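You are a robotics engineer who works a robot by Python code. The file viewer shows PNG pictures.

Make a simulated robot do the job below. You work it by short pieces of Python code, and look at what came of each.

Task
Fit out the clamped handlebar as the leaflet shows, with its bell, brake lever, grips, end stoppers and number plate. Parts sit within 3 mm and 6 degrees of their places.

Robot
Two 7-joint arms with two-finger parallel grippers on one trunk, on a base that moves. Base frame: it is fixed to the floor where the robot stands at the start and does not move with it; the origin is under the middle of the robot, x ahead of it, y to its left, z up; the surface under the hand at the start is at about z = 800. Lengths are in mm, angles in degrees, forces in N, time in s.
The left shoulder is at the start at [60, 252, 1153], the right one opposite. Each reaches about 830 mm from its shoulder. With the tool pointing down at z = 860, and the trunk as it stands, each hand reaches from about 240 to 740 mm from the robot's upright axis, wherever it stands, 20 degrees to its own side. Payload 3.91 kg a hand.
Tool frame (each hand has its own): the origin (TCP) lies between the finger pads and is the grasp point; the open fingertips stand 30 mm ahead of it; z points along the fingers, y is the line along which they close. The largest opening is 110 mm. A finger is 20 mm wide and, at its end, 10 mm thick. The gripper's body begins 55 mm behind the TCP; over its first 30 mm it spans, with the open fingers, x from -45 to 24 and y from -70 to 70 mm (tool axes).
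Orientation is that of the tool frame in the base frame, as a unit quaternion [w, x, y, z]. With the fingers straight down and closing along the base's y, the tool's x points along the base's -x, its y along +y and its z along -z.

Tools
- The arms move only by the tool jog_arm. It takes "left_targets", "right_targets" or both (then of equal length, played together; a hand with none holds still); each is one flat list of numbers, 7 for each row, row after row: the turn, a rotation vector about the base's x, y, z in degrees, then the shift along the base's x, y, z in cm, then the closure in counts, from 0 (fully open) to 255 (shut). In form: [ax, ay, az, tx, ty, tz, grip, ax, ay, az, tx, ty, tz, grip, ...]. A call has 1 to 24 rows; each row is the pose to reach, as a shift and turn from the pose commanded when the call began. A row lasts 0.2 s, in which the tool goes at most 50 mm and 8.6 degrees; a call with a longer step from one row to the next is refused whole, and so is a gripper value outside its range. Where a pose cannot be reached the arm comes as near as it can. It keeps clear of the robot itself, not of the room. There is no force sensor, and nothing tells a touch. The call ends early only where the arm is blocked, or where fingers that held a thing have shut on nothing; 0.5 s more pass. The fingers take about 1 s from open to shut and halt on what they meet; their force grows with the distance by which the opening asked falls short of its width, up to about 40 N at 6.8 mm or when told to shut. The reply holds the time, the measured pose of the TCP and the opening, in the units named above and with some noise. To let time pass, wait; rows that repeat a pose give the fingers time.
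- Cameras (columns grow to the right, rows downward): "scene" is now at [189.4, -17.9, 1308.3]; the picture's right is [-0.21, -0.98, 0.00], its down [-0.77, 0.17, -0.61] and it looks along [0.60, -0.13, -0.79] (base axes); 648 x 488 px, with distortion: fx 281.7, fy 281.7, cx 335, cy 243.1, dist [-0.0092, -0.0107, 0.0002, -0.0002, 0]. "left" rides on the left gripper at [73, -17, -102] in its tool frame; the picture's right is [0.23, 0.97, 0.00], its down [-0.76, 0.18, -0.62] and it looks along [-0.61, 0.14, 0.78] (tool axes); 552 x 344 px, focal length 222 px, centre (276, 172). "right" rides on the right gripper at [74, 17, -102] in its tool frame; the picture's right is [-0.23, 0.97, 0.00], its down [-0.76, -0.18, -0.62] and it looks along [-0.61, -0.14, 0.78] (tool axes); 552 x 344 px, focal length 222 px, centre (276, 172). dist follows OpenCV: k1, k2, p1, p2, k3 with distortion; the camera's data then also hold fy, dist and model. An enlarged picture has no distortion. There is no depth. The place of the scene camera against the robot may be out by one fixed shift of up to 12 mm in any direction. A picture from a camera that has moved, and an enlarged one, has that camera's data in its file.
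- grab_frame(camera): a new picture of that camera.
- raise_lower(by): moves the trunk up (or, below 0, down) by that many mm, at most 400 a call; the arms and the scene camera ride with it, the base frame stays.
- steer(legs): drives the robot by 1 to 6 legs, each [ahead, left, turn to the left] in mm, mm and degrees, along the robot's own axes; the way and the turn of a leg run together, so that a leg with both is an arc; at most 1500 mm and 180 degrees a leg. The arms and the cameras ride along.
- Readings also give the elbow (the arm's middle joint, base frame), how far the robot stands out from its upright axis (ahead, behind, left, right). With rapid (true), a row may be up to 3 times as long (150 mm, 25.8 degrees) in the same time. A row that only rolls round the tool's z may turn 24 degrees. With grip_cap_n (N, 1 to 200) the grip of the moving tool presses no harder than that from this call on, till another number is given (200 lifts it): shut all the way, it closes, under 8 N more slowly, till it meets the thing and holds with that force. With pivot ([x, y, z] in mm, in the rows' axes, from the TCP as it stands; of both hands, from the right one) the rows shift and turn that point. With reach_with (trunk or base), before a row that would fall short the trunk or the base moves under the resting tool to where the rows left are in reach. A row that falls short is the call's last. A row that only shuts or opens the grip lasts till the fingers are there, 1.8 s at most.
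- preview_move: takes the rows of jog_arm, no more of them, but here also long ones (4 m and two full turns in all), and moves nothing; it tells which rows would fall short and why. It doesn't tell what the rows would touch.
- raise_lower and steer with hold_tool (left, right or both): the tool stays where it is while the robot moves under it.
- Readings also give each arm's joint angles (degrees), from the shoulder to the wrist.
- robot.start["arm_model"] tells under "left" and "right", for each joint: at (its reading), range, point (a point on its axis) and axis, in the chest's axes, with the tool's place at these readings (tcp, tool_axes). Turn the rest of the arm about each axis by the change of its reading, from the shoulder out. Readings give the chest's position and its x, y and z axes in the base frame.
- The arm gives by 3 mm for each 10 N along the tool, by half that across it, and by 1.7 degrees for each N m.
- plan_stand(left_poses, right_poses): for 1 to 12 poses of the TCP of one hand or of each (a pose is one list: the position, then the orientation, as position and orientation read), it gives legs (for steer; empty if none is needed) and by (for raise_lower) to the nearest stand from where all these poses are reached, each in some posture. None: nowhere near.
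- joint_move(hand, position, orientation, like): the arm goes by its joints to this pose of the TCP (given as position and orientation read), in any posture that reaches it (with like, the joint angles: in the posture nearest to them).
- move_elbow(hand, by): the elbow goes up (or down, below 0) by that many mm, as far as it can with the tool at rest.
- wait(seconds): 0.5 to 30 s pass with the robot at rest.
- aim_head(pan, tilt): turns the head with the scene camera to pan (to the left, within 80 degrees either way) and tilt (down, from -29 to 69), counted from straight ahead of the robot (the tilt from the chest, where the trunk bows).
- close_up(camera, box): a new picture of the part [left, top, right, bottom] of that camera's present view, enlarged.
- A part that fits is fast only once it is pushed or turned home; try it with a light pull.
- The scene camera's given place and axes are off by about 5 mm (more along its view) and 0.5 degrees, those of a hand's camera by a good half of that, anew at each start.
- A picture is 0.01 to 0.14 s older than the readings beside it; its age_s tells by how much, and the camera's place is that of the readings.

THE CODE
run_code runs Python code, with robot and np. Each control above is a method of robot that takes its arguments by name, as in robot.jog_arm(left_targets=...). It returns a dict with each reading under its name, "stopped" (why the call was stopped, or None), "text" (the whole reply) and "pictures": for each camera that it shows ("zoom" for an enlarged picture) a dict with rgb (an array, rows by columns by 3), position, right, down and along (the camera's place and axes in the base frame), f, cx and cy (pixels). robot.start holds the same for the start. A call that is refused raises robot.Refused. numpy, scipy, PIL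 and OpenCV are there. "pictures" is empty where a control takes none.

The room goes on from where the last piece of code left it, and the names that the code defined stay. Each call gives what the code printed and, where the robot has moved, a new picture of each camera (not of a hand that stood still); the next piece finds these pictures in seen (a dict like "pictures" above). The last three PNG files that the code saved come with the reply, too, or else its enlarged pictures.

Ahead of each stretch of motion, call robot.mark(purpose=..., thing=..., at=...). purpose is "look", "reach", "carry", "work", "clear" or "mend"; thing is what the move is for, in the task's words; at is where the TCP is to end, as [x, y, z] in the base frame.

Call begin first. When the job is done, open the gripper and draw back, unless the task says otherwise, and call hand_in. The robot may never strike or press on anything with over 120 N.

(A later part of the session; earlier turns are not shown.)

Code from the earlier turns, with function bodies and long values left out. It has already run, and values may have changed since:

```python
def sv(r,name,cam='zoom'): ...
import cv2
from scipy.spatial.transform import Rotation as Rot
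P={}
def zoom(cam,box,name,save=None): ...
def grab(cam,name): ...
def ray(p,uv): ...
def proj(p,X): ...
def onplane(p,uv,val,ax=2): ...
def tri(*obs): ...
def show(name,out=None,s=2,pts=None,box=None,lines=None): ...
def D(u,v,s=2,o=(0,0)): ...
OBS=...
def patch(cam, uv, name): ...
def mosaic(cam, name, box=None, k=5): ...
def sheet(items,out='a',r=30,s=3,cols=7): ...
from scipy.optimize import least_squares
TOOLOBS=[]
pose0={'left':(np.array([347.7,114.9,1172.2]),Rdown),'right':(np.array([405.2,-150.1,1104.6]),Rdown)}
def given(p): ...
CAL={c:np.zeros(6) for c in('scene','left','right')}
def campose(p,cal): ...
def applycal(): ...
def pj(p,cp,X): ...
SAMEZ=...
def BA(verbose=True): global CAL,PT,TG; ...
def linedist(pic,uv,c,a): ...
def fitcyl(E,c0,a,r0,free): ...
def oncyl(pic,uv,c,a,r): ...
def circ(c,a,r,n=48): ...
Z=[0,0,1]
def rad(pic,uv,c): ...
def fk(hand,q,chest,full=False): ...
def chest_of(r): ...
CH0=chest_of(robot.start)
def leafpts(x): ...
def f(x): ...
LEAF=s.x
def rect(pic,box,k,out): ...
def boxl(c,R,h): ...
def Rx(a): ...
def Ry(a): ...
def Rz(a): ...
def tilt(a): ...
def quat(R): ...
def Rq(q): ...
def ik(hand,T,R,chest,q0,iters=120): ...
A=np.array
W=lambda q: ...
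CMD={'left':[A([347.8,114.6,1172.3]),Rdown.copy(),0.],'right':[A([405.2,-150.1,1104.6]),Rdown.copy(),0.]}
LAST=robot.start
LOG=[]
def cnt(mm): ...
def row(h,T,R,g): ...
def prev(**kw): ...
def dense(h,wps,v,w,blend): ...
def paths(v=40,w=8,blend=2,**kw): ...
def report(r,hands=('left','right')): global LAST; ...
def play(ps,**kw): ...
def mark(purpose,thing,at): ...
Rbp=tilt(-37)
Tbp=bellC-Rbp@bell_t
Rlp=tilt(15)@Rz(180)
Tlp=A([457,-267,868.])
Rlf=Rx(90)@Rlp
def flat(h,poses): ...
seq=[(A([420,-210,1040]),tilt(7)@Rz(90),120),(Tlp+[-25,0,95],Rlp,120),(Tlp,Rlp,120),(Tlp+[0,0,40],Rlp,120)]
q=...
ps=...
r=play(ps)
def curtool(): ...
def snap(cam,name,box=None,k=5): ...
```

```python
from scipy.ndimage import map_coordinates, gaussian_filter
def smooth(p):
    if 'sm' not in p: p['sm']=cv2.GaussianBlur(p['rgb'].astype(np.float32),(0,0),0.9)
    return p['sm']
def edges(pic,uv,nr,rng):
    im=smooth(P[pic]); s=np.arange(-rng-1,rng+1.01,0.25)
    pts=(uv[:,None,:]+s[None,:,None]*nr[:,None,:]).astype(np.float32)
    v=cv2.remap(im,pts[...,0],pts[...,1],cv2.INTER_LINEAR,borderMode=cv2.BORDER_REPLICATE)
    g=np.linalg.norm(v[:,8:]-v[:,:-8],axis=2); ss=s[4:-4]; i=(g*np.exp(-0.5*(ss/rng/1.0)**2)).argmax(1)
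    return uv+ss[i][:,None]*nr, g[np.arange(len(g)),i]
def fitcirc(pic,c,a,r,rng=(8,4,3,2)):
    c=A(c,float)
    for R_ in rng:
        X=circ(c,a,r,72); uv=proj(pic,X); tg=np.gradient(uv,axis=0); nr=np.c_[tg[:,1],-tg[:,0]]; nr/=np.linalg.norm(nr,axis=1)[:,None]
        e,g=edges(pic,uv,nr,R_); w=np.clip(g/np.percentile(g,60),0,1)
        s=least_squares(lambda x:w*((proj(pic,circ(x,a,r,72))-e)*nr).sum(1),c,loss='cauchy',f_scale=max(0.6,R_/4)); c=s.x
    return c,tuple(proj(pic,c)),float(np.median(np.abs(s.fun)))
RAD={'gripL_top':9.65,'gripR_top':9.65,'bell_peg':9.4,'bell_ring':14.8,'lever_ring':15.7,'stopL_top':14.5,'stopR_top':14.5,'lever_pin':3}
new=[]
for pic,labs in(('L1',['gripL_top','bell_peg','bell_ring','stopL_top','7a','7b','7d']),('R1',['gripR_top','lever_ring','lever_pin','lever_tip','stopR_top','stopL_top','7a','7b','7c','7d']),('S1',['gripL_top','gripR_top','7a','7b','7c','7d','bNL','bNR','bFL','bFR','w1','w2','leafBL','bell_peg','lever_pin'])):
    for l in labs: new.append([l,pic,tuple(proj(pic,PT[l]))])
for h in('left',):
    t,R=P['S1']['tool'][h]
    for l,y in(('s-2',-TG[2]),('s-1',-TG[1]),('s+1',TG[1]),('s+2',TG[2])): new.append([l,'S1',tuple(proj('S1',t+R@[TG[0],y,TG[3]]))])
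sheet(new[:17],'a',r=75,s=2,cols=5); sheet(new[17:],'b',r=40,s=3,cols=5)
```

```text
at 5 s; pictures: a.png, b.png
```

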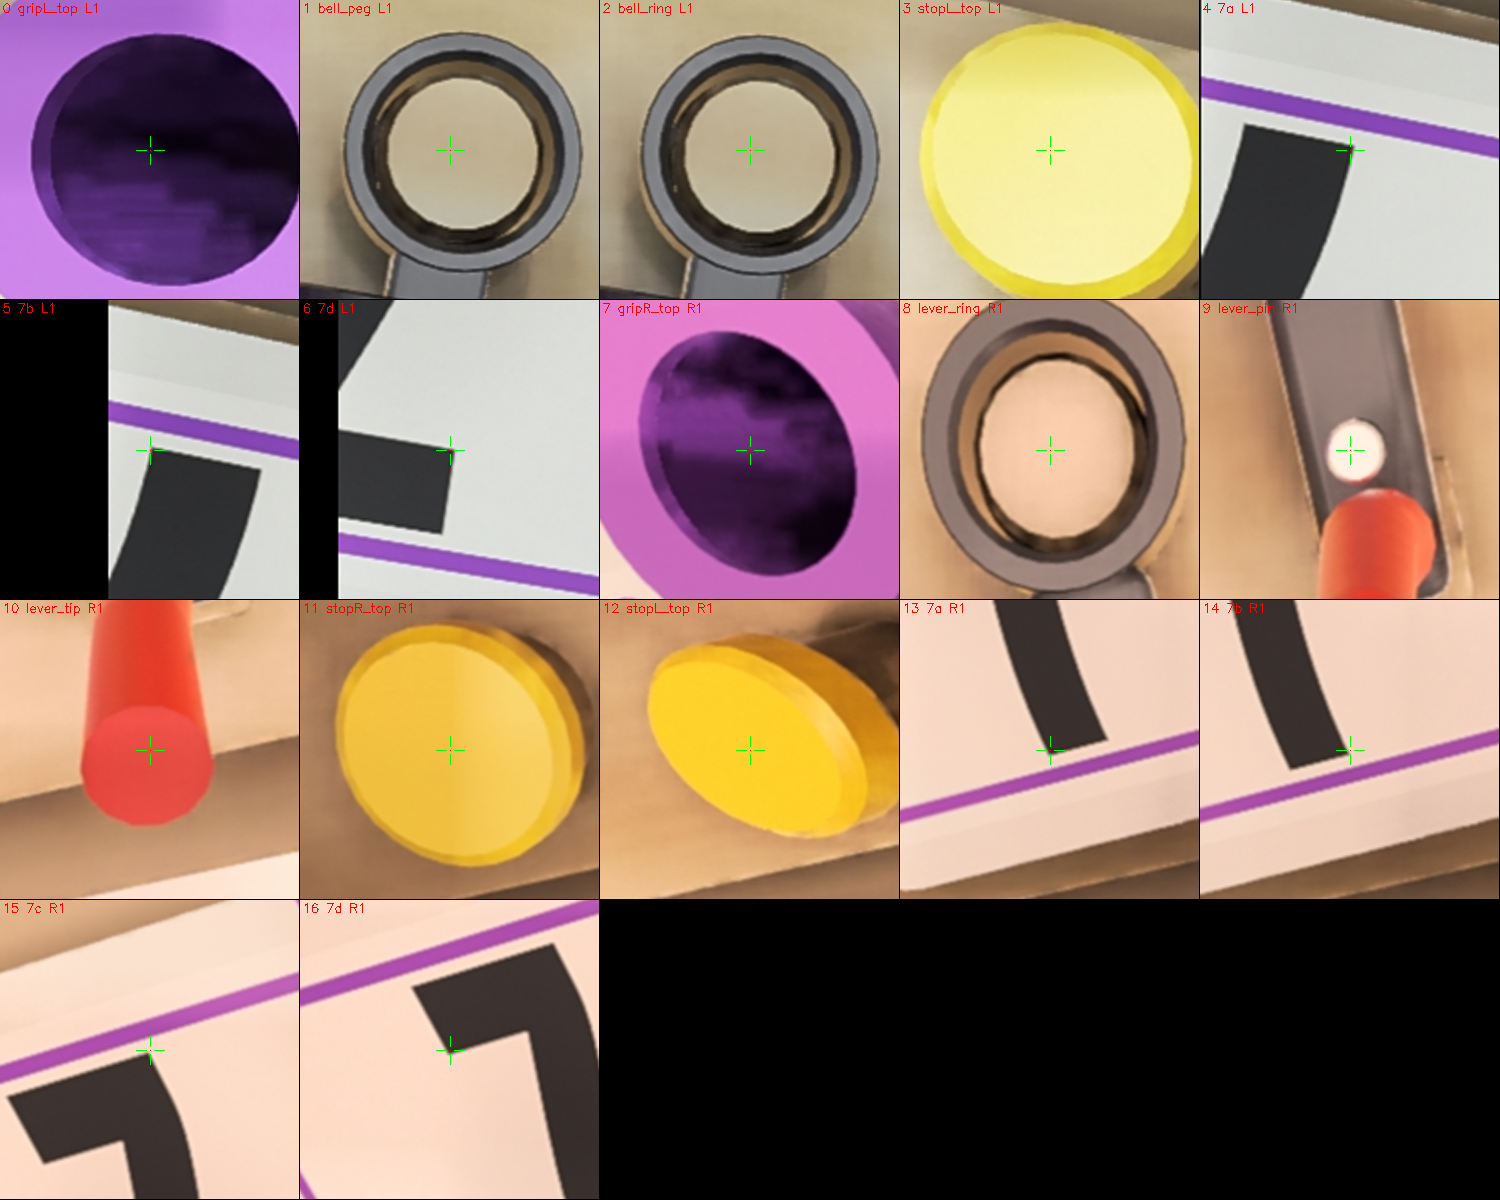

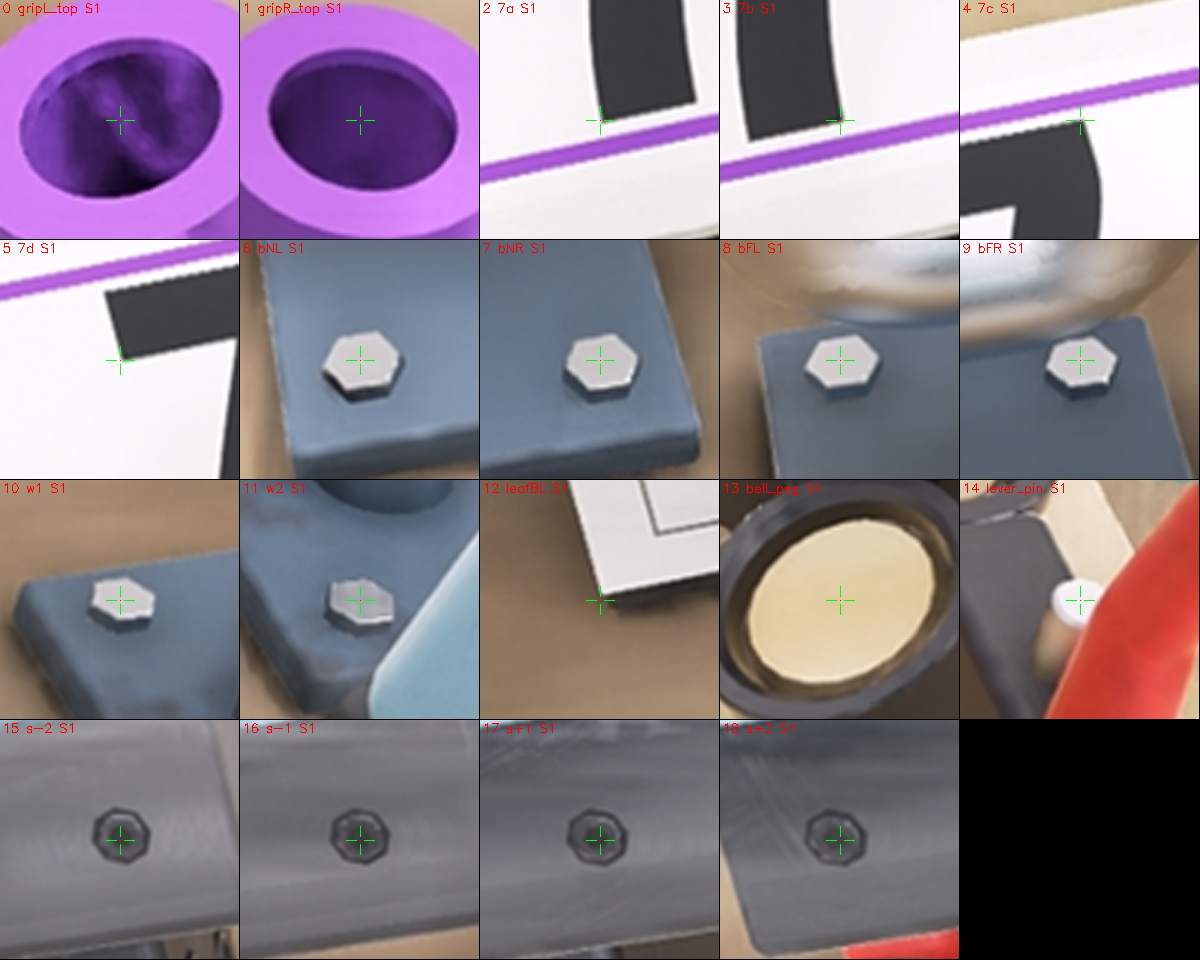

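```python
corA={4:(3,-4),5:(3,-3),6:(4,0),9:(5,0),10:(-3,15),13:(0,5),14:(-2,4),15:(0,3),16:(0,3)}
corB={2:(2,1),3:(2,0),4:(2,0),5:(3,0),6:(3,0),7:(3,1),8:(2,1),9:(2,1),10:(3,0),11:(2,1),12:(2,-4),14:(1,1),15:(1,-5),16:(0,-4),17:(-3,-3),18:(-4,-2)}
def addobs(l,pic,uv):
    OBS[l]=[o for o in OBS.get(l,[]) if o[0]!=pic]+[(pic,tuple(uv))]
for i,(l,pic,uv) in enumerate(new):
    if i in corA: addobs(l,pic,A(uv)+A(corA[i])/2)
    elif i-17 in corB:
        if l[:2] in('s-','s+'): TOOLOBS.append((pic,'left',l,A(uv)+A(corB[i-17])/3))
        else: addobs(l,pic,A(uv)+A(corB[i-17])/3)
    else: addobs(l,pic,A(uv)+({'L1':(6,2.5),'R1':(0,1),'S1':(0,0)}[pic]))
for l in RAD:
    if l=='lever_pin': continue
    for pic,uv in list(OBS[l]):
        o,d=ray(pic,uv); c0=o+d*np.linalg.norm(PT[l]-o)
        c,uv2,e=fitcirc(pic,c0,Z,RAD[l],rng=(3,2,2)); print(l,pic,(A(uv2)-uv).round(1),round(e,2),round(np.linalg.norm(c-o)/np.linalg.norm(c0-o),3))
        if np.linalg.norm(A(uv2)-uv)<2.5 and not l.startswith('stop'): addobs(l,pic,uv2)
for n,p in P.items(): p.setdefault('ep',1 if n in('S1','L1','R1') else 0)
addobs('stopL_top','L1',A(new[3][2])+A((13,9))/2); addobs('stopR_top','R1',A(new[11][2])+A((-3,-1))/2); addobs('stopL_top','R1',A(new[12][2])+A((-3,-5))/2)
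def T6(base,d): return base[0]+base[1]@d[:3], base[1]@Rot.from_rotvec(np.radians(d[3:])).as_matrix()
def mul(a,b): return a[0]+a[1]@b[0],a[1]@b[1]
def inv(a): return -a[1].T@a[0],a[1].T
def d6(a,b): x=mul(inv(a),b); return np.r_[x[0],np.degrees(Rot.from_matrix(x[1]).as_rotvec())]
NOM={'left':(A([73,-17,-102.]),mul(inv(pose0['left']),given(P['L0']))[1]),'right':(A([74,17,-102.]),mul(inv(pose0['right']),given(P['R0']))[1])}
ST={} # solved state
def campose2(p,st):
    c=p['cam']; v=st.get((c,p['ep']),np.zeros(6)); m=st.get(c,CAL[c])
    if c=='scene': return T6(T6(given(p),v),m)
    return T6(mul(T6(p['tool'][c],v),NOM[c]),m)
def toolpose(pic,h): p=P[pic]; return T6(p['tool'][h],ST.get((h,p['ep']),np.zeros(6)))
def applycal():
    for p in P.values():
        if 'tool' not in p: p['tool']=pose0
        if 'ep' not in p: p['ep']=len(LOG)
        given(p); o,R=campose2(p,ST); p['position']=o; p['right'],p['down'],p['along']=R.T
from scipy.sparse import lil_matrix
def BA(show_=()):
    global ST,PT,TG
    V={c:ST.get(c,CAL[c]) for c in CAL}; V['TG']=TG; F=[]
    for c in CAL: F.append(('prior'+c,[c],lambda s,c=c:s[c]/([7,7,9,.5,.5,.5] if c[0]=='s' else [3,3,5,.3,.3,.3])))
    F.append(('g',['TG'],lambda s:(s['TG'][4:]-[10,30,55])/[1,.5,.5]))
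    for h in NOM:
        V['nom'+h]=ST.get('nom'+h,np.zeros(6)); F.append(('nom',['nom'+h],lambda s,h=h:s['nom'+h]/[.4,.4,.4,.3,.3,.3]))
    def need(c,p):
        k=(c,p['ep'])
        if k not in V:
            V[k]=ST.get(k,np.zeros(6)); F.append((str(k),[k],lambda s:s[k]/([.7,.7,.7,.1,.1,.1] if c=='scene' else [.45,.45,.45,.12,.12,.12])))
            own=[q for q in P.values() if q['cam']==c and q['ep']==p['ep']]
            if c!='scene' and own: F.append(('given'+str(k),[k,'nom'+c],lambda s:d6(T6(mul(T6(p['tool'][c],s[k]),NOM[c]),s['nom'+c]),given(own[0]))/[.8,.8,.8,.1,.1,.1]))
        return k
    for n in OBS:
        V[n]=PT[n] if n in PT else tri(*OBS[n])[0]
        for pic,uv in OBS[n]:
            p=P[pic]; k=need(p['cam'],p)
            def f(s,n=n,p=p,uv=uv):
                cp=campose2(p,s); return (pj(p,cp,s[n])-uv)/p['f']/np.hypot(0.0007,0.15/np.linalg.norm(s[n]-cp[0]))
            F.append((n+pic,[n,k,p['cam']],f))
        if n[0]=='t' and n[1].isdigit(): F.append((n,[n],lambda s,n=n:s[n][2:]/1.))
    for a,b in SAMEZ: F.append((a+b,[a,b],lambda s,a=a,b=b:(s[a][2:]-s[b][2:])/0.2))
    for i in range(4): F.append(('tile',[f't{i+j}' for j in range(3)],lambda s,i=i:(s[f't{i}']-2*s[f't{i+1}']+s[f't{i+2}'])/1.5))
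    for pic,hand,l,uv in TOOLOBS:
        p=P[pic]; k1=need(p['cam'],p); k2=need(hand,p)
        def f(s,p=p,hand=hand,l=l,uv=uv,k2=k2):
            g=s['TG']; t,R=T6(p['tool'][hand],s[k2]); sg=lambda ch:1 if ch=='+' else -1
            if l[0]=='s': q=A([g[0],sg(l[1])*g[int(l[2])],g[3]]); sd=0.08
            else: q=A([sg(l[1])*g[4],sg(l[2])*g[6],g[5]]); sd=0.4
            if p['cam']!=hand: sd=0.3
            cp=campose2(p,s); W=t+R@q; return (pj(p,cp,W)-uv)/p['f']*np.linalg.norm(W-cp[0])/sd
        F.append((l+pic,list({'TG',k1,k2,p['cam']}),f))
    keys=list(V); off=dict(zip(keys,np.cumsum([0]+[len(V[k]) for k in keys]))); N=sum(len(V[k]) for k in keys)
    V={k:A(v,float) for k,v in V.items()}
    for it_ in range(6):
        H=np.zeros((N,N)); b=np.zeros(N); cost=0; bad=[]; m=0
        for lab,ks,f in F:
            r0=f(V); idx=[];J=[]
            for k in ks:
                for j in range(len(V[k])):
                    V[k][j]+=1e-4; J.append((f(V)-r0)/1e-4); V[k][j]-=1e-4; idx.append(off[k]+j)
            J=A(J).T; w=1/np.sqrt(1+(r0/2)**2); H[np.ix_(idx,idx)]+=J.T@(w[:,None]*J); b[idx]+=J.T@(w*r0); cost+=r0@r0; m+=len(r0)
            if np.abs(r0).max()>2.5: bad.append((lab,r0.round(1)))
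        dx=-np.linalg.solve(H+1e-9*np.eye(N),b)
        for k in keys: V[k]+=dx[off[k]:off[k]+len(V[k])]
    C=np.sqrt(np.diag(np.linalg.inv(H))); ST=V; TG=V['TG']; PT.update({n:V[n] for n in OBS}); applycal()
    print('chi2',round(cost,1),'dof',m-N,bad)
    for k in keys:
        if show_=='all' and not(isinstance(k,str) and k[0]=='t') or k in show_: print(k,V[k],C[off[k]:off[k]+len(V[k])])
BA('all')
```

```text
gripL_top S_bell [-0.5 -0.6] 0.02 0.994
gripL_top L_bell [-0.5  0.8] 0.04 1.01
gripL_top R_bell [-0.4  1.3] 0.03 1.013
gripL_top L1 [2.8 2.4] 0.07 0.986
gripL_top S1 [ 0.3 -1.1] 0.03 0.99
gripR_top S_lever [ 0.  -0.5] 0.01 0.994
gripR_top L_lever [0.  0.9] 0.02 1.007
gripR_top R_lever [-0.2  0.5] 0.02 1.014
gripR_top R1 [-1.3  2.1] 0.09 0.993
gripR_top S1 [ 0.8 -0.5] 0.02 0.995
bell_peg S_bell [-0.  -0.1] 0.17 1.006
bell_peg L_bell [-0.3 -0.1] 0.03 0.996
bell_peg R_bell [-0.5  0.2] 0.03 0.99
bell_peg L1 [ 0.2 -0.7] 0.05 1.004
bell_peg S1 [0.3 0.3] 0.03 1.008
bell_ring S_bell [-0.2 -1.3] 0.27 1.005
bell_ring L_bell [-0.5  0.3] 0.24 1.015
bell_ring R_bell [-1.2  0.5] 0.17 1.007
bell_ring L1 [-0.4 -1.1] 0.28 1.008
lever_ring S_lever [ 0.1 -0.8] 0.22 0.996
lever_ring L_lever [0.3 1. ] 0.19 1.007
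lever_ring R_lever [-0.3  1.1] 0.28 1.008
lever_ring R1 [ 1.3 -4. ] 0.15 0.994
stopL_top S_bell [-0.5 -0.9] 0.12 0.999
stopL_top L_bell [-0.5  2.1] 0.1 0.999
stopL_top R_bell [-0.5 -0.3] 0.3 0.91
stopL_top L1 [0.4 1.9] 0.07 0.993
stopL_top R1 [-2.6 -1.8] 0.07 0.997
stopR_top S_lever [ 1.5 -1.6] 0.3 0.973
stopR_top L_lever [-0.2  0.5] 0.23 0.976
stopR_top R_lever [0.1 0.7] 0.17 0.996
stopR_top R1 [-1.2 -0.3] 0.11 0.996
chi2 83.6 dof 215 [('stopL_topR_bell', array([0.2, 2.5]))]
scene [-2.68 -0.51  3.65  0.02 -0.29  0.14] [0.72 0.8  0.93 0.11 0.09 0.09]
left [ 1.98  1.27 -7.73  0.13  0.21 -0.2 ] [0.17 0.37 0.76 0.1  0.07 0.05]
right [-2.33  1.28  4.97 -0.01  0.05  0.33] [0.16 0.35 0.75 0.09 0.07 0.05]
TG [ 22.9   25.21  45.96 -63.6    9.62  29.9   55.55] [0.41 0.08 0.14 0.7  0.15 0.44 0.27]
nomleft [ 0.07  0.1   0.01 -0.06 -0.05 -0.01] [0.35 0.34 0.34 0.1  0.09 0.09]
nomright [-0.12  0.34 -0.21  0.04 -0.04  0.01] [0.34 0.35 0.34 0.1  0.09 0.09]
gripL_top [508.28  67.1  906.12] [0.34 0.3  0.79]
('left', 1) [-0.14  0.19 -0.2   0.09 -0.01 -0.  ] [0.34 0.32 0.32 0.07 0.09 0.08]
('scene', 0) [ 0.04 -0.04  0.06 -0.   -0.    0.02] [0.58 0.58 0.53 0.08 0.08 0.07]
('left', 0) [-0.02 -0.28  0.01 -0.01  0.03 -0.01] [0.33 0.31 0.31 0.06 0.08 0.07]
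('right', 0) [-0.    0.14  0.08 -0.07 -0.01  0.  ] [0.32 0.3  0.28 0.06 0.08 0.07]
('scene', 1) [-0.07  0.04 -0.04  0.   -0.01 -0.01] [0.58 0.58 0.53 0.08 0.08 0.07]
gripR_top [ 504.51 -187.23  906.05] [0.33 0.32 0.79]
('right', 1) [-0.1   0.18 -0.66 -0.    0.08 -0.04] [0.36 0.34 0.35 0.07 0.09 0.07]
stopL_top [451.04  73.61 834.99] [0.37 0.32 0.82]
stopR_top [ 451.21 -176.55  835.08] [0.34 0.33 0.83]
bell_peg [481.32 153.68 834.51] [0.42 0.39 0.87]
bell_ring [481.15 153.64 836.21] [0.42 0.4  0.88]
lever_ring [ 505.55 -265.87  835.11] [0.39 0.38 0.97]
lever_tip [ 446.3  -266.42  916.47] [0.33 0.35 0.81]
lever_pin [ 470.43 -266.39  846.13] [0.37 0.37 0.92]
7a [450.   -71.01 827.74] [0.33 0.29 0.82]
7b [450.18 -81.13 827.84] [0.33 0.3  0.83]
7c [501.66 -90.89 827.76] [0.36 0.32 0.86]
7d [492.   -67.98 827.66] [0.34 0.3  0.83]
rail1 [449.67  -1.55 823.6 ] [0.44 0.34 1.05]
bNL [612.04  -2.35 810.48] [0.72 0.39 1.17]
bFL [670.08  -2.34 810.48] [0.91 0.45 1.18]
w1 [ 720.63 -392.68  809.28] [1.46 1.27 1.7 ]
leafBL [715.61 101.84 804.63] [2.8  0.65 2.87]
bNR [ 612.09 -100.47  810.49] [0.76 0.41 1.18]
bFR [ 670.12 -100.41  810.48] [0.9  0.45 1.19]
w2 [ 662.93 -392.96  809.28] [1.33 1.16 1.71]
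w3 [ 662.28 -840.58  809.28] [1.51 2.74 1.71]
at 5 s; pictures: none, as the robot has not moved
```

```python
a=onplane('L1',D(772,507,.8),831); b=onplane('L1',D(892,528,.8),831); print(a,b,np.degrees(np.arctan2(*(b-a)[:2])))
OFF={'left':A([-0.2,0.1,-0.8]),'right':A([-0.1,0.1,-0.4])}
bellC=A([481.15,153.65,830.2]); bell_t=A([-5,0,25.3]); Tbp=bellC-Rbp@bell_t
Tlp=A([457,-266.4,869.8])
def ease(h,T,R,g,fr):
    T0,R0,g0=CMD[h]; rv=Rot.from_matrix(R@R0.T).as_rotvec()
    return [(T0+s*(A(T)-T0),Rot.from_rotvec(s*rv).as_matrix()@R0,g0+s*(g-g0)) for s in fr]
fr=[.12,.35,.6,.8,.93,1]
mark('reach','bell and brake lever',Tbp)
r=play({'left':ease('left',Tbp-OFF['left'],Rbp,cnt(48),fr),'right':ease('right',Tlp-OFF['right'],Rlp,cnt(36),fr)})
snap('left','L2',[170,80,380,200],4); snap('right','R2',[170,0,380,200],4); snap('scene','S2',[150,200,470,320],6)
show('L2','a',s=1.5); show('R2','b',s=1.2); show('S2','c',s=0.75)
```

```text
[501.32 134.3  831.  ] [500.71 172.66 831.  ] -0.9091522604677612
t 7.1 stopped: None chest [41.5, -1.0, 1161.6]
left pos [492.4 152.3 852.9] d [-0.18 -1.25 -1.31] dfk [-0.73 -1.22 -0.24] drot [-0.11 -0.17  0.04] open 47.0 q [ 105.   21.  -99.   64.  112. -101.   44.] elb [ 376.  340. 1091.]
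right pos [ 457.7 -266.1  868.1] d [ 0.6  0.4 -2.1] dfk [-0.18 -0.85 -0.92] drot [ 0.03 -0.4  -0.23] open 37.1 q [ 101.   60.  -92.  122. -118.   75.   66.] elb [ 246. -526. 1105.]
at 7 s; pictures: scene, right, left, a.png, b.png, c.png
```

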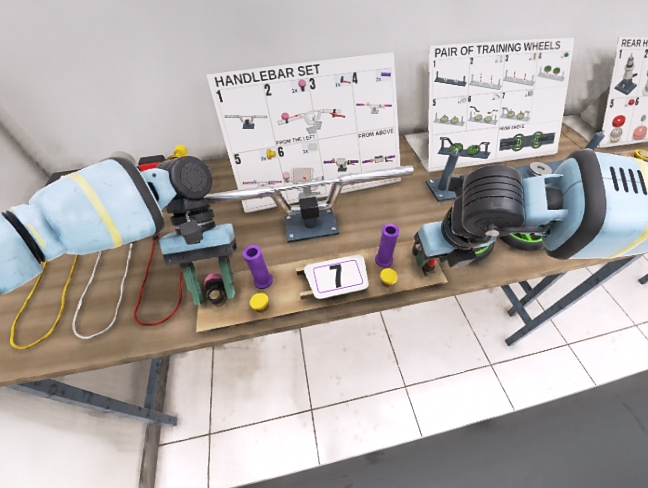

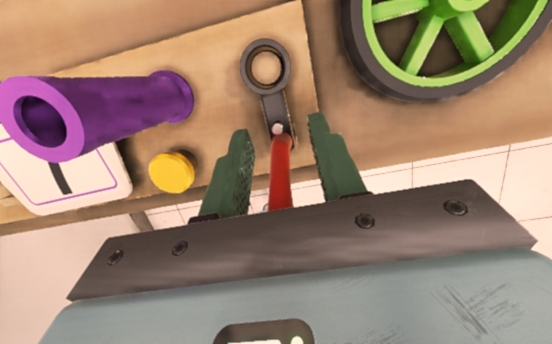

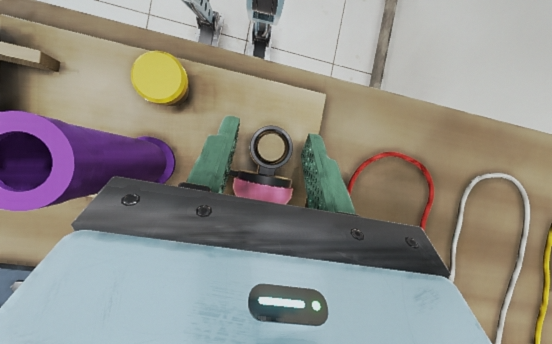

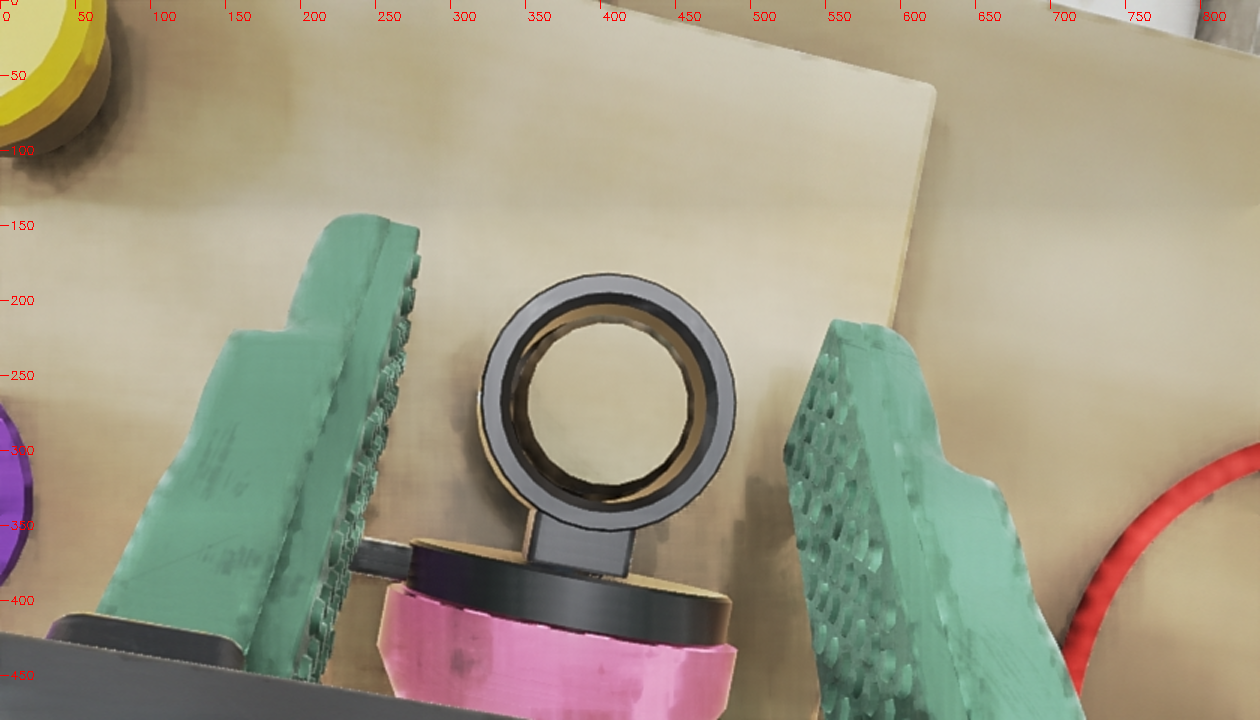

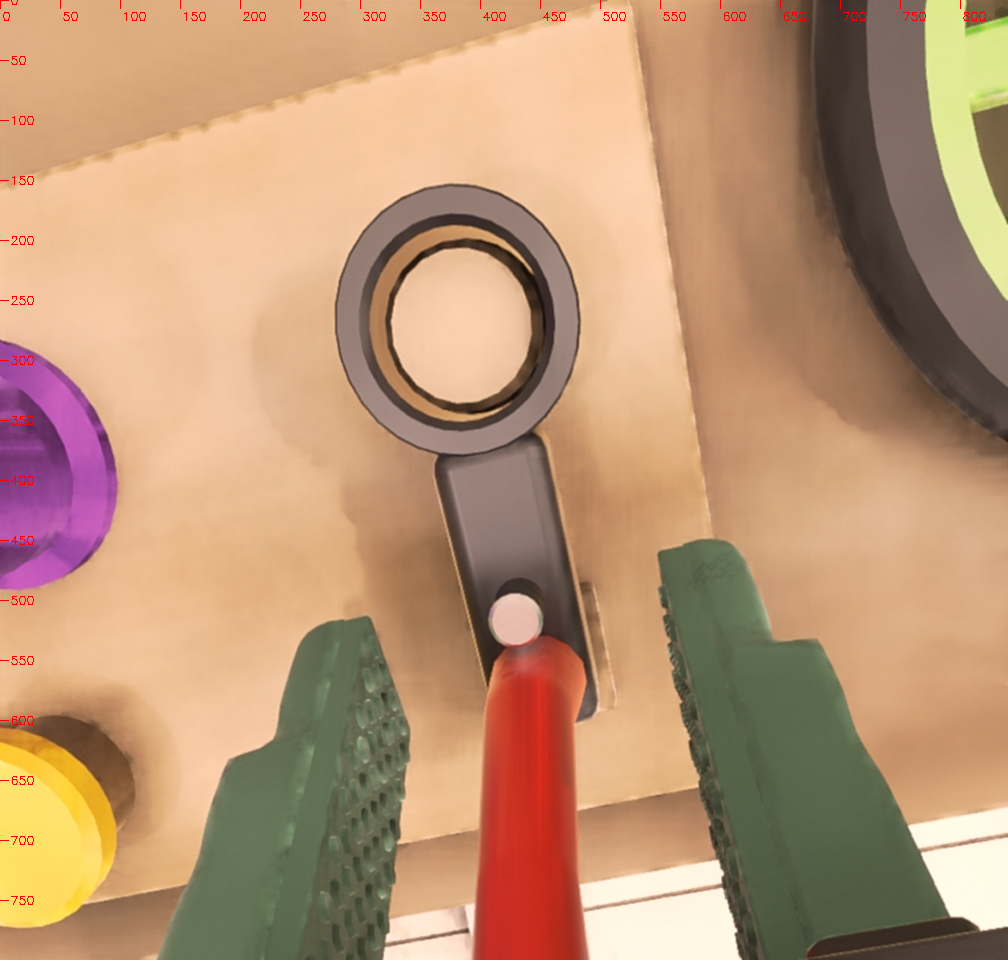

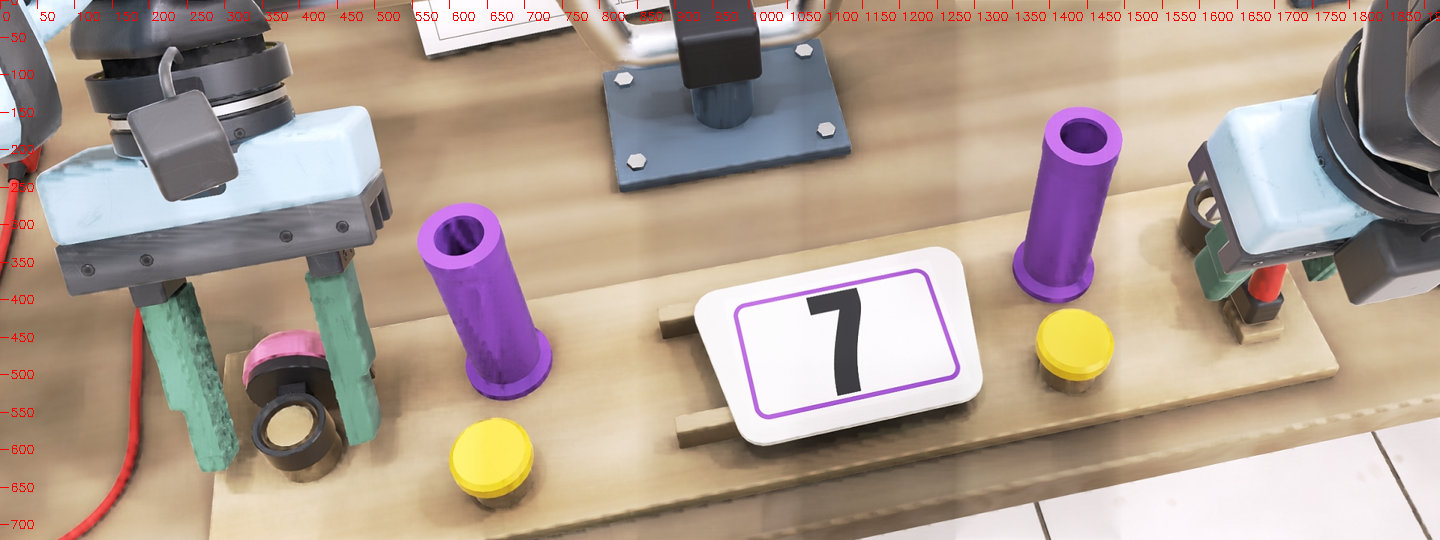

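```python
def intool(pic,h,X): t,R=toolpose(pic,h); return R.T@(A(X)-t)
for pic,h,l in(('L2','left','bell_ring'),('L2','left','bell_peg'),('R2','right','lever_ring')):
    c,uv,e=fitcirc(pic,PT[l],Z,RAD[l]); print(l,c,e,c-PT[l],'tool',intool(pic,h,c),A(uv)-proj(pic,PT[l]))
c=fitcirc('L2',onplane('L2',D(609,404,1.5),836.2),Z,14.75,(3,2,2))[0]; print(c,intool('L2','left',c-[0,0,6]))
c2=fitcirc('R2',onplane('R2',D(457,325,1.2),835.1),Z,15.75,(4,3,2))[0]; print(c2,intool('R2','right',c2),intool('R2','right',onplane('R2',D(516,619,1.2),846.1)))
t,R=toolpose('S2','left')
show('L2','a',s=1.5,lines=[circ(c,Z,14.75),circ(c-[0,0,1],Z,11.3)]); show('R2','b',s=1.2,lines=[circ(c2,Z,15.75),circ(c2-[0,0,1],Z,11.3)])
show('S2','c',s=2,box=(0,200,750,720),pts=[t+R@[TG[0],y,TG[3]] for y in(-TG[2],-TG[1],TG[1],TG[2])]+[PT['bell_peg'],PT['gripL_top'],PT['stopL_top']]+[t+R@[x,y,30] for x in(-10,10) for y in(-24,24)])
```

```text
bell_ring [481.49 152.51 835.33] 0.11369541930466404 [ 0.34 -1.13 -0.87] tool [-2.33  0.24 20.87] [-7.43  0.99]
bell_peg [481.36 152.66 832.25] 0.20596780233210685 [ 0.03 -1.03 -2.27] tool [-4.07  0.4  23.42] [-7.39 -0.07]
lever_ring [ 506.12 -266.64  833.91] 0.14992280855082465 [ 0.57 -0.77 -1.19] tool [37.92 -0.18 46.41] [ 4.75 -5.13]
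[481.53 152.47 835.79] [-5.68  0.21 25.28]
[ 506.14 -266.59  833.44] [37.82 -0.22 46.87] [ 6.76  0.17 25.27]
at 7 s; pictures: a.png, b.png, c.png
```

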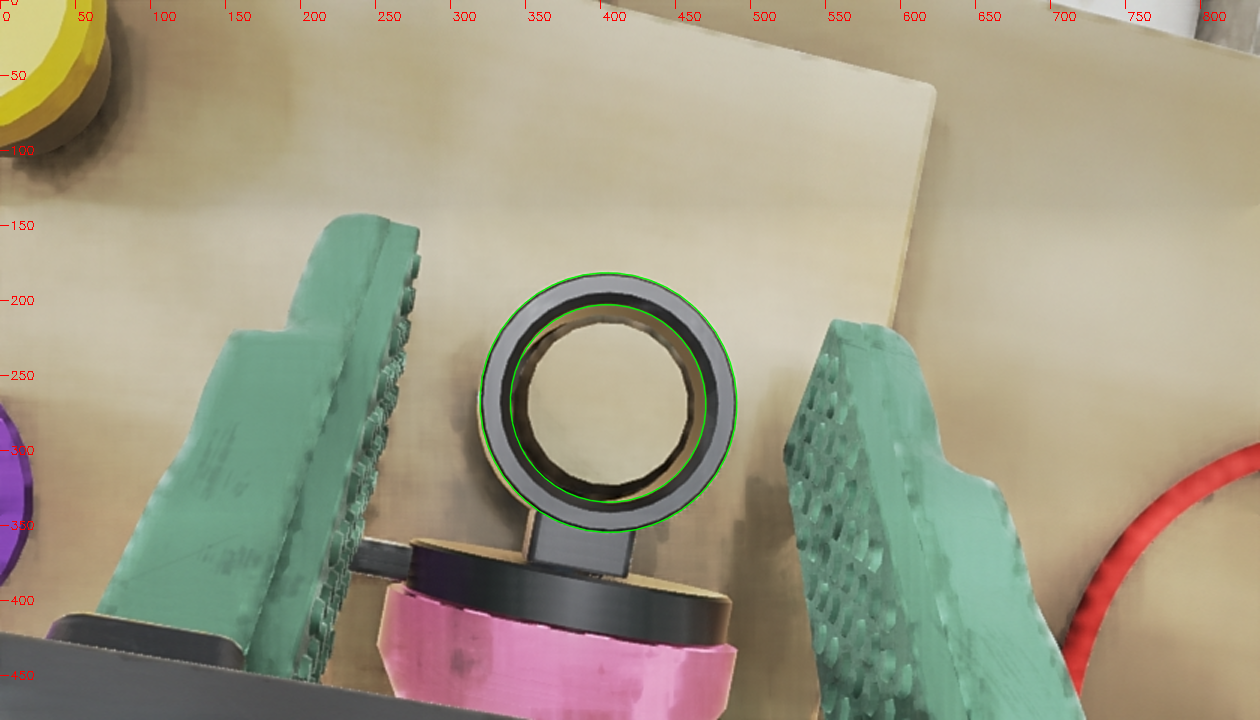

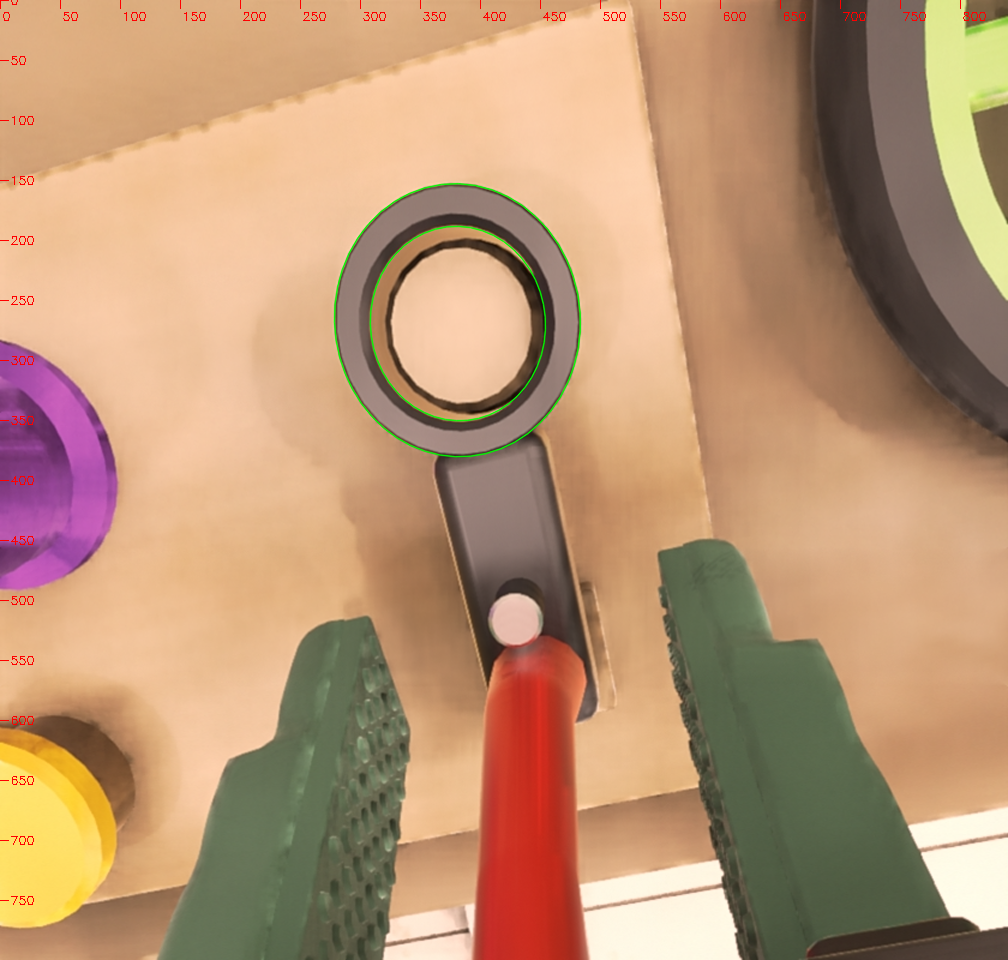

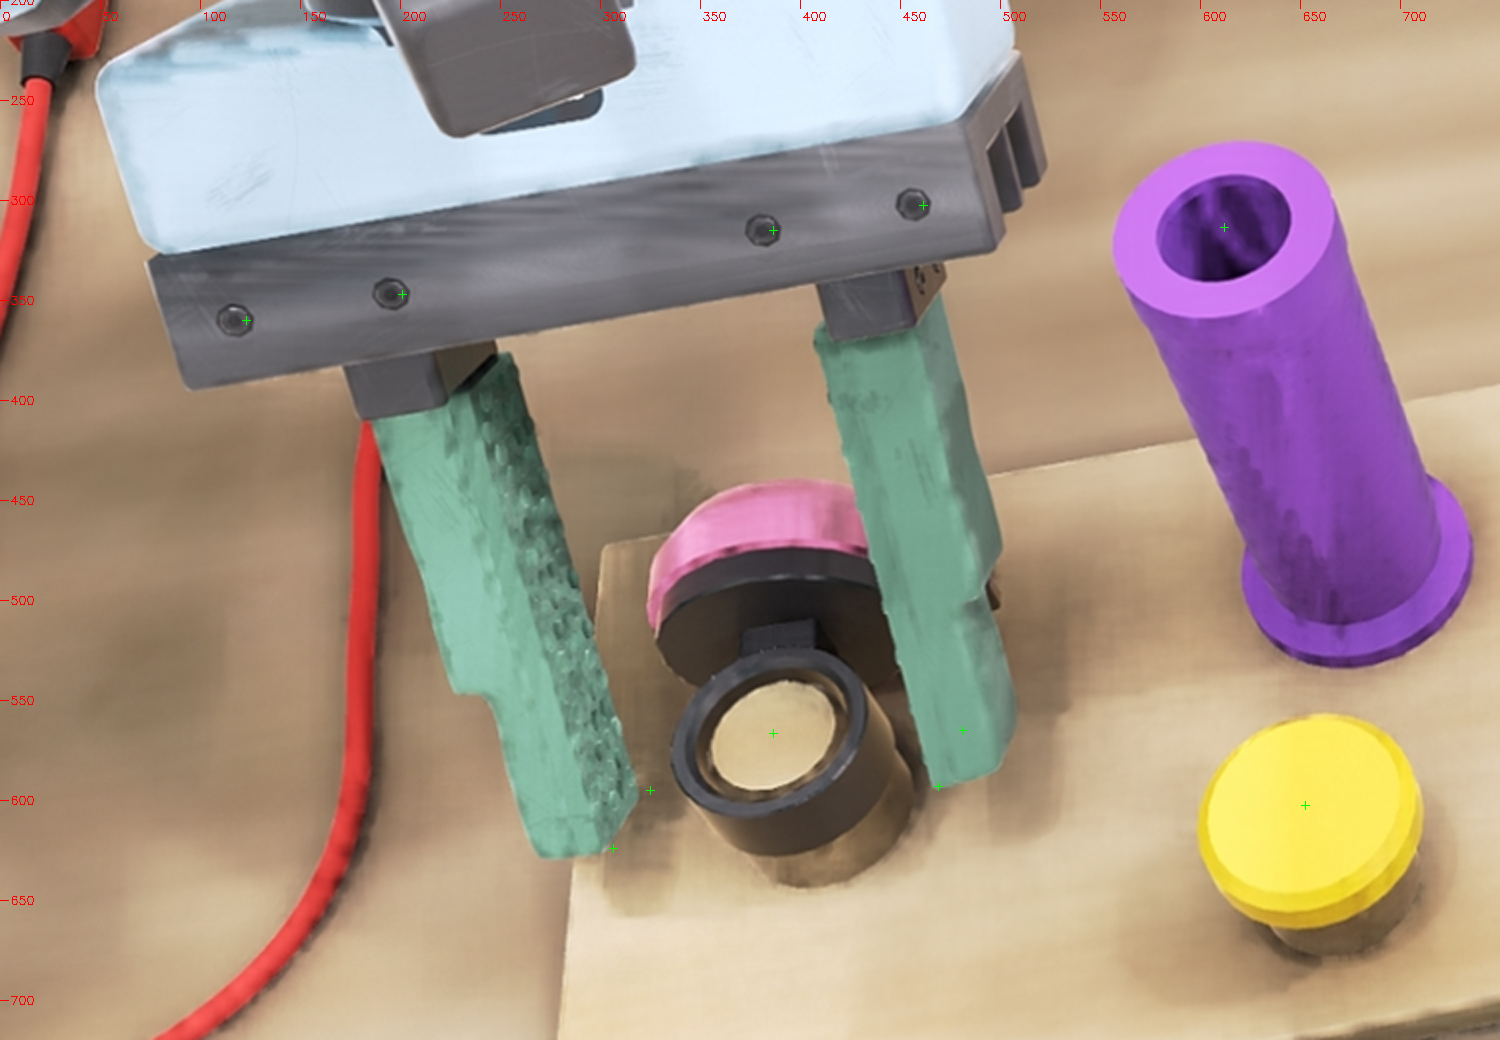

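```python
def hold(h,g,n=1): return [(CMD[h][0].copy(),CMD[h][1].copy(),g)]*n
r=play({h:hold(h,255) for h in CMD})
if 24<r['left_opening']<31 and 8<r['right_opening']<15:
    mark('carry','bell and brake lever',CMD['left'][0]+[0,0,28])
    r=play({h:ease(h,CMD[h][0]+[0,0,28],CMD[h][1],255,[.15,.5,1]) for h in CMD})
def curtool(free=True):
    out={}
    for h in CMD:
        Tf,Rf=fk(h,LAST[h+'_joint angles'],chest_of(LAST)); T=A(LAST[h+'_position']);R=Rq(LAST[h+'_orientation'])
        Tm=(T+Tf)/2; Tc=CMD[h][0]+OFF[h]
        if free and np.linalg.norm(Tm-Tc)<2.5: out[h]=(0.3*Tm+0.7*Tc,Rot.from_matrix([R,Rf,CMD[h][1],CMD[h][1]]).mean().as_matrix())
        else: out[h]=(Tm,Rot.from_matrix([R,Rf]).mean().as_matrix())
    return out
snap('left','L3',[200,100,338,186],4); snap('right','R3',[200,20,338,170],4); snap('scene','S3',[160,225,268,306],6)
show('L3','a',s=2); show('R3','b',s=1.5); show('S3','c',s=2)
```

```text
t 7.9 stopped: None chest [41.6, -1.0, 1161.6]
left pos [492.4 152.4 852.8] d [-0.18 -1.15 -1.41] dfk [-0.63 -1.22 -0.24] drot [-0.11 -0.17  0.04] open 28.2 q [ 105.   21.  -99.   64.  112. -101.   44.] elb [ 376.  340. 1091.]
right pos [ 457.8 -266.1  868.1] d [ 0.7  0.4 -2.1] dfk [ 0.64 -1.45 -0.96] drot [ 0.03 -0.4  -0.23] open 10.5 q [ 101.   60.  -92.  122. -118.   75.   66.] elb [ 246. -526. 1105.]
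t 9.0 stopped: None chest [41.6, -0.9, 1161.6]
left pos [491.1 153.8 881.2] d [-1.48  0.25 -1.01] dfk [-1.61 -1.22 -0.53] drot [-0.22 -0.17  0.07] open 28.2 q [ 107.   22.  -97.   67.  113. -103.   46.] elb [ 375.  346. 1101.]
right pos [ 457.1 -267.1  898.2] d [ 0.  -0.6  0. ] dfk [ 0.23 -1.46  0.9 ] drot [ 0.01 -0.17 -0.11] open 10.5 q [ 104.   61.  -90.  124. -114.   78.   66.] elb [ 245. -528. 1113.]
at 9 s; pictures: scene, right, left, a.png, b.png, c.png
```

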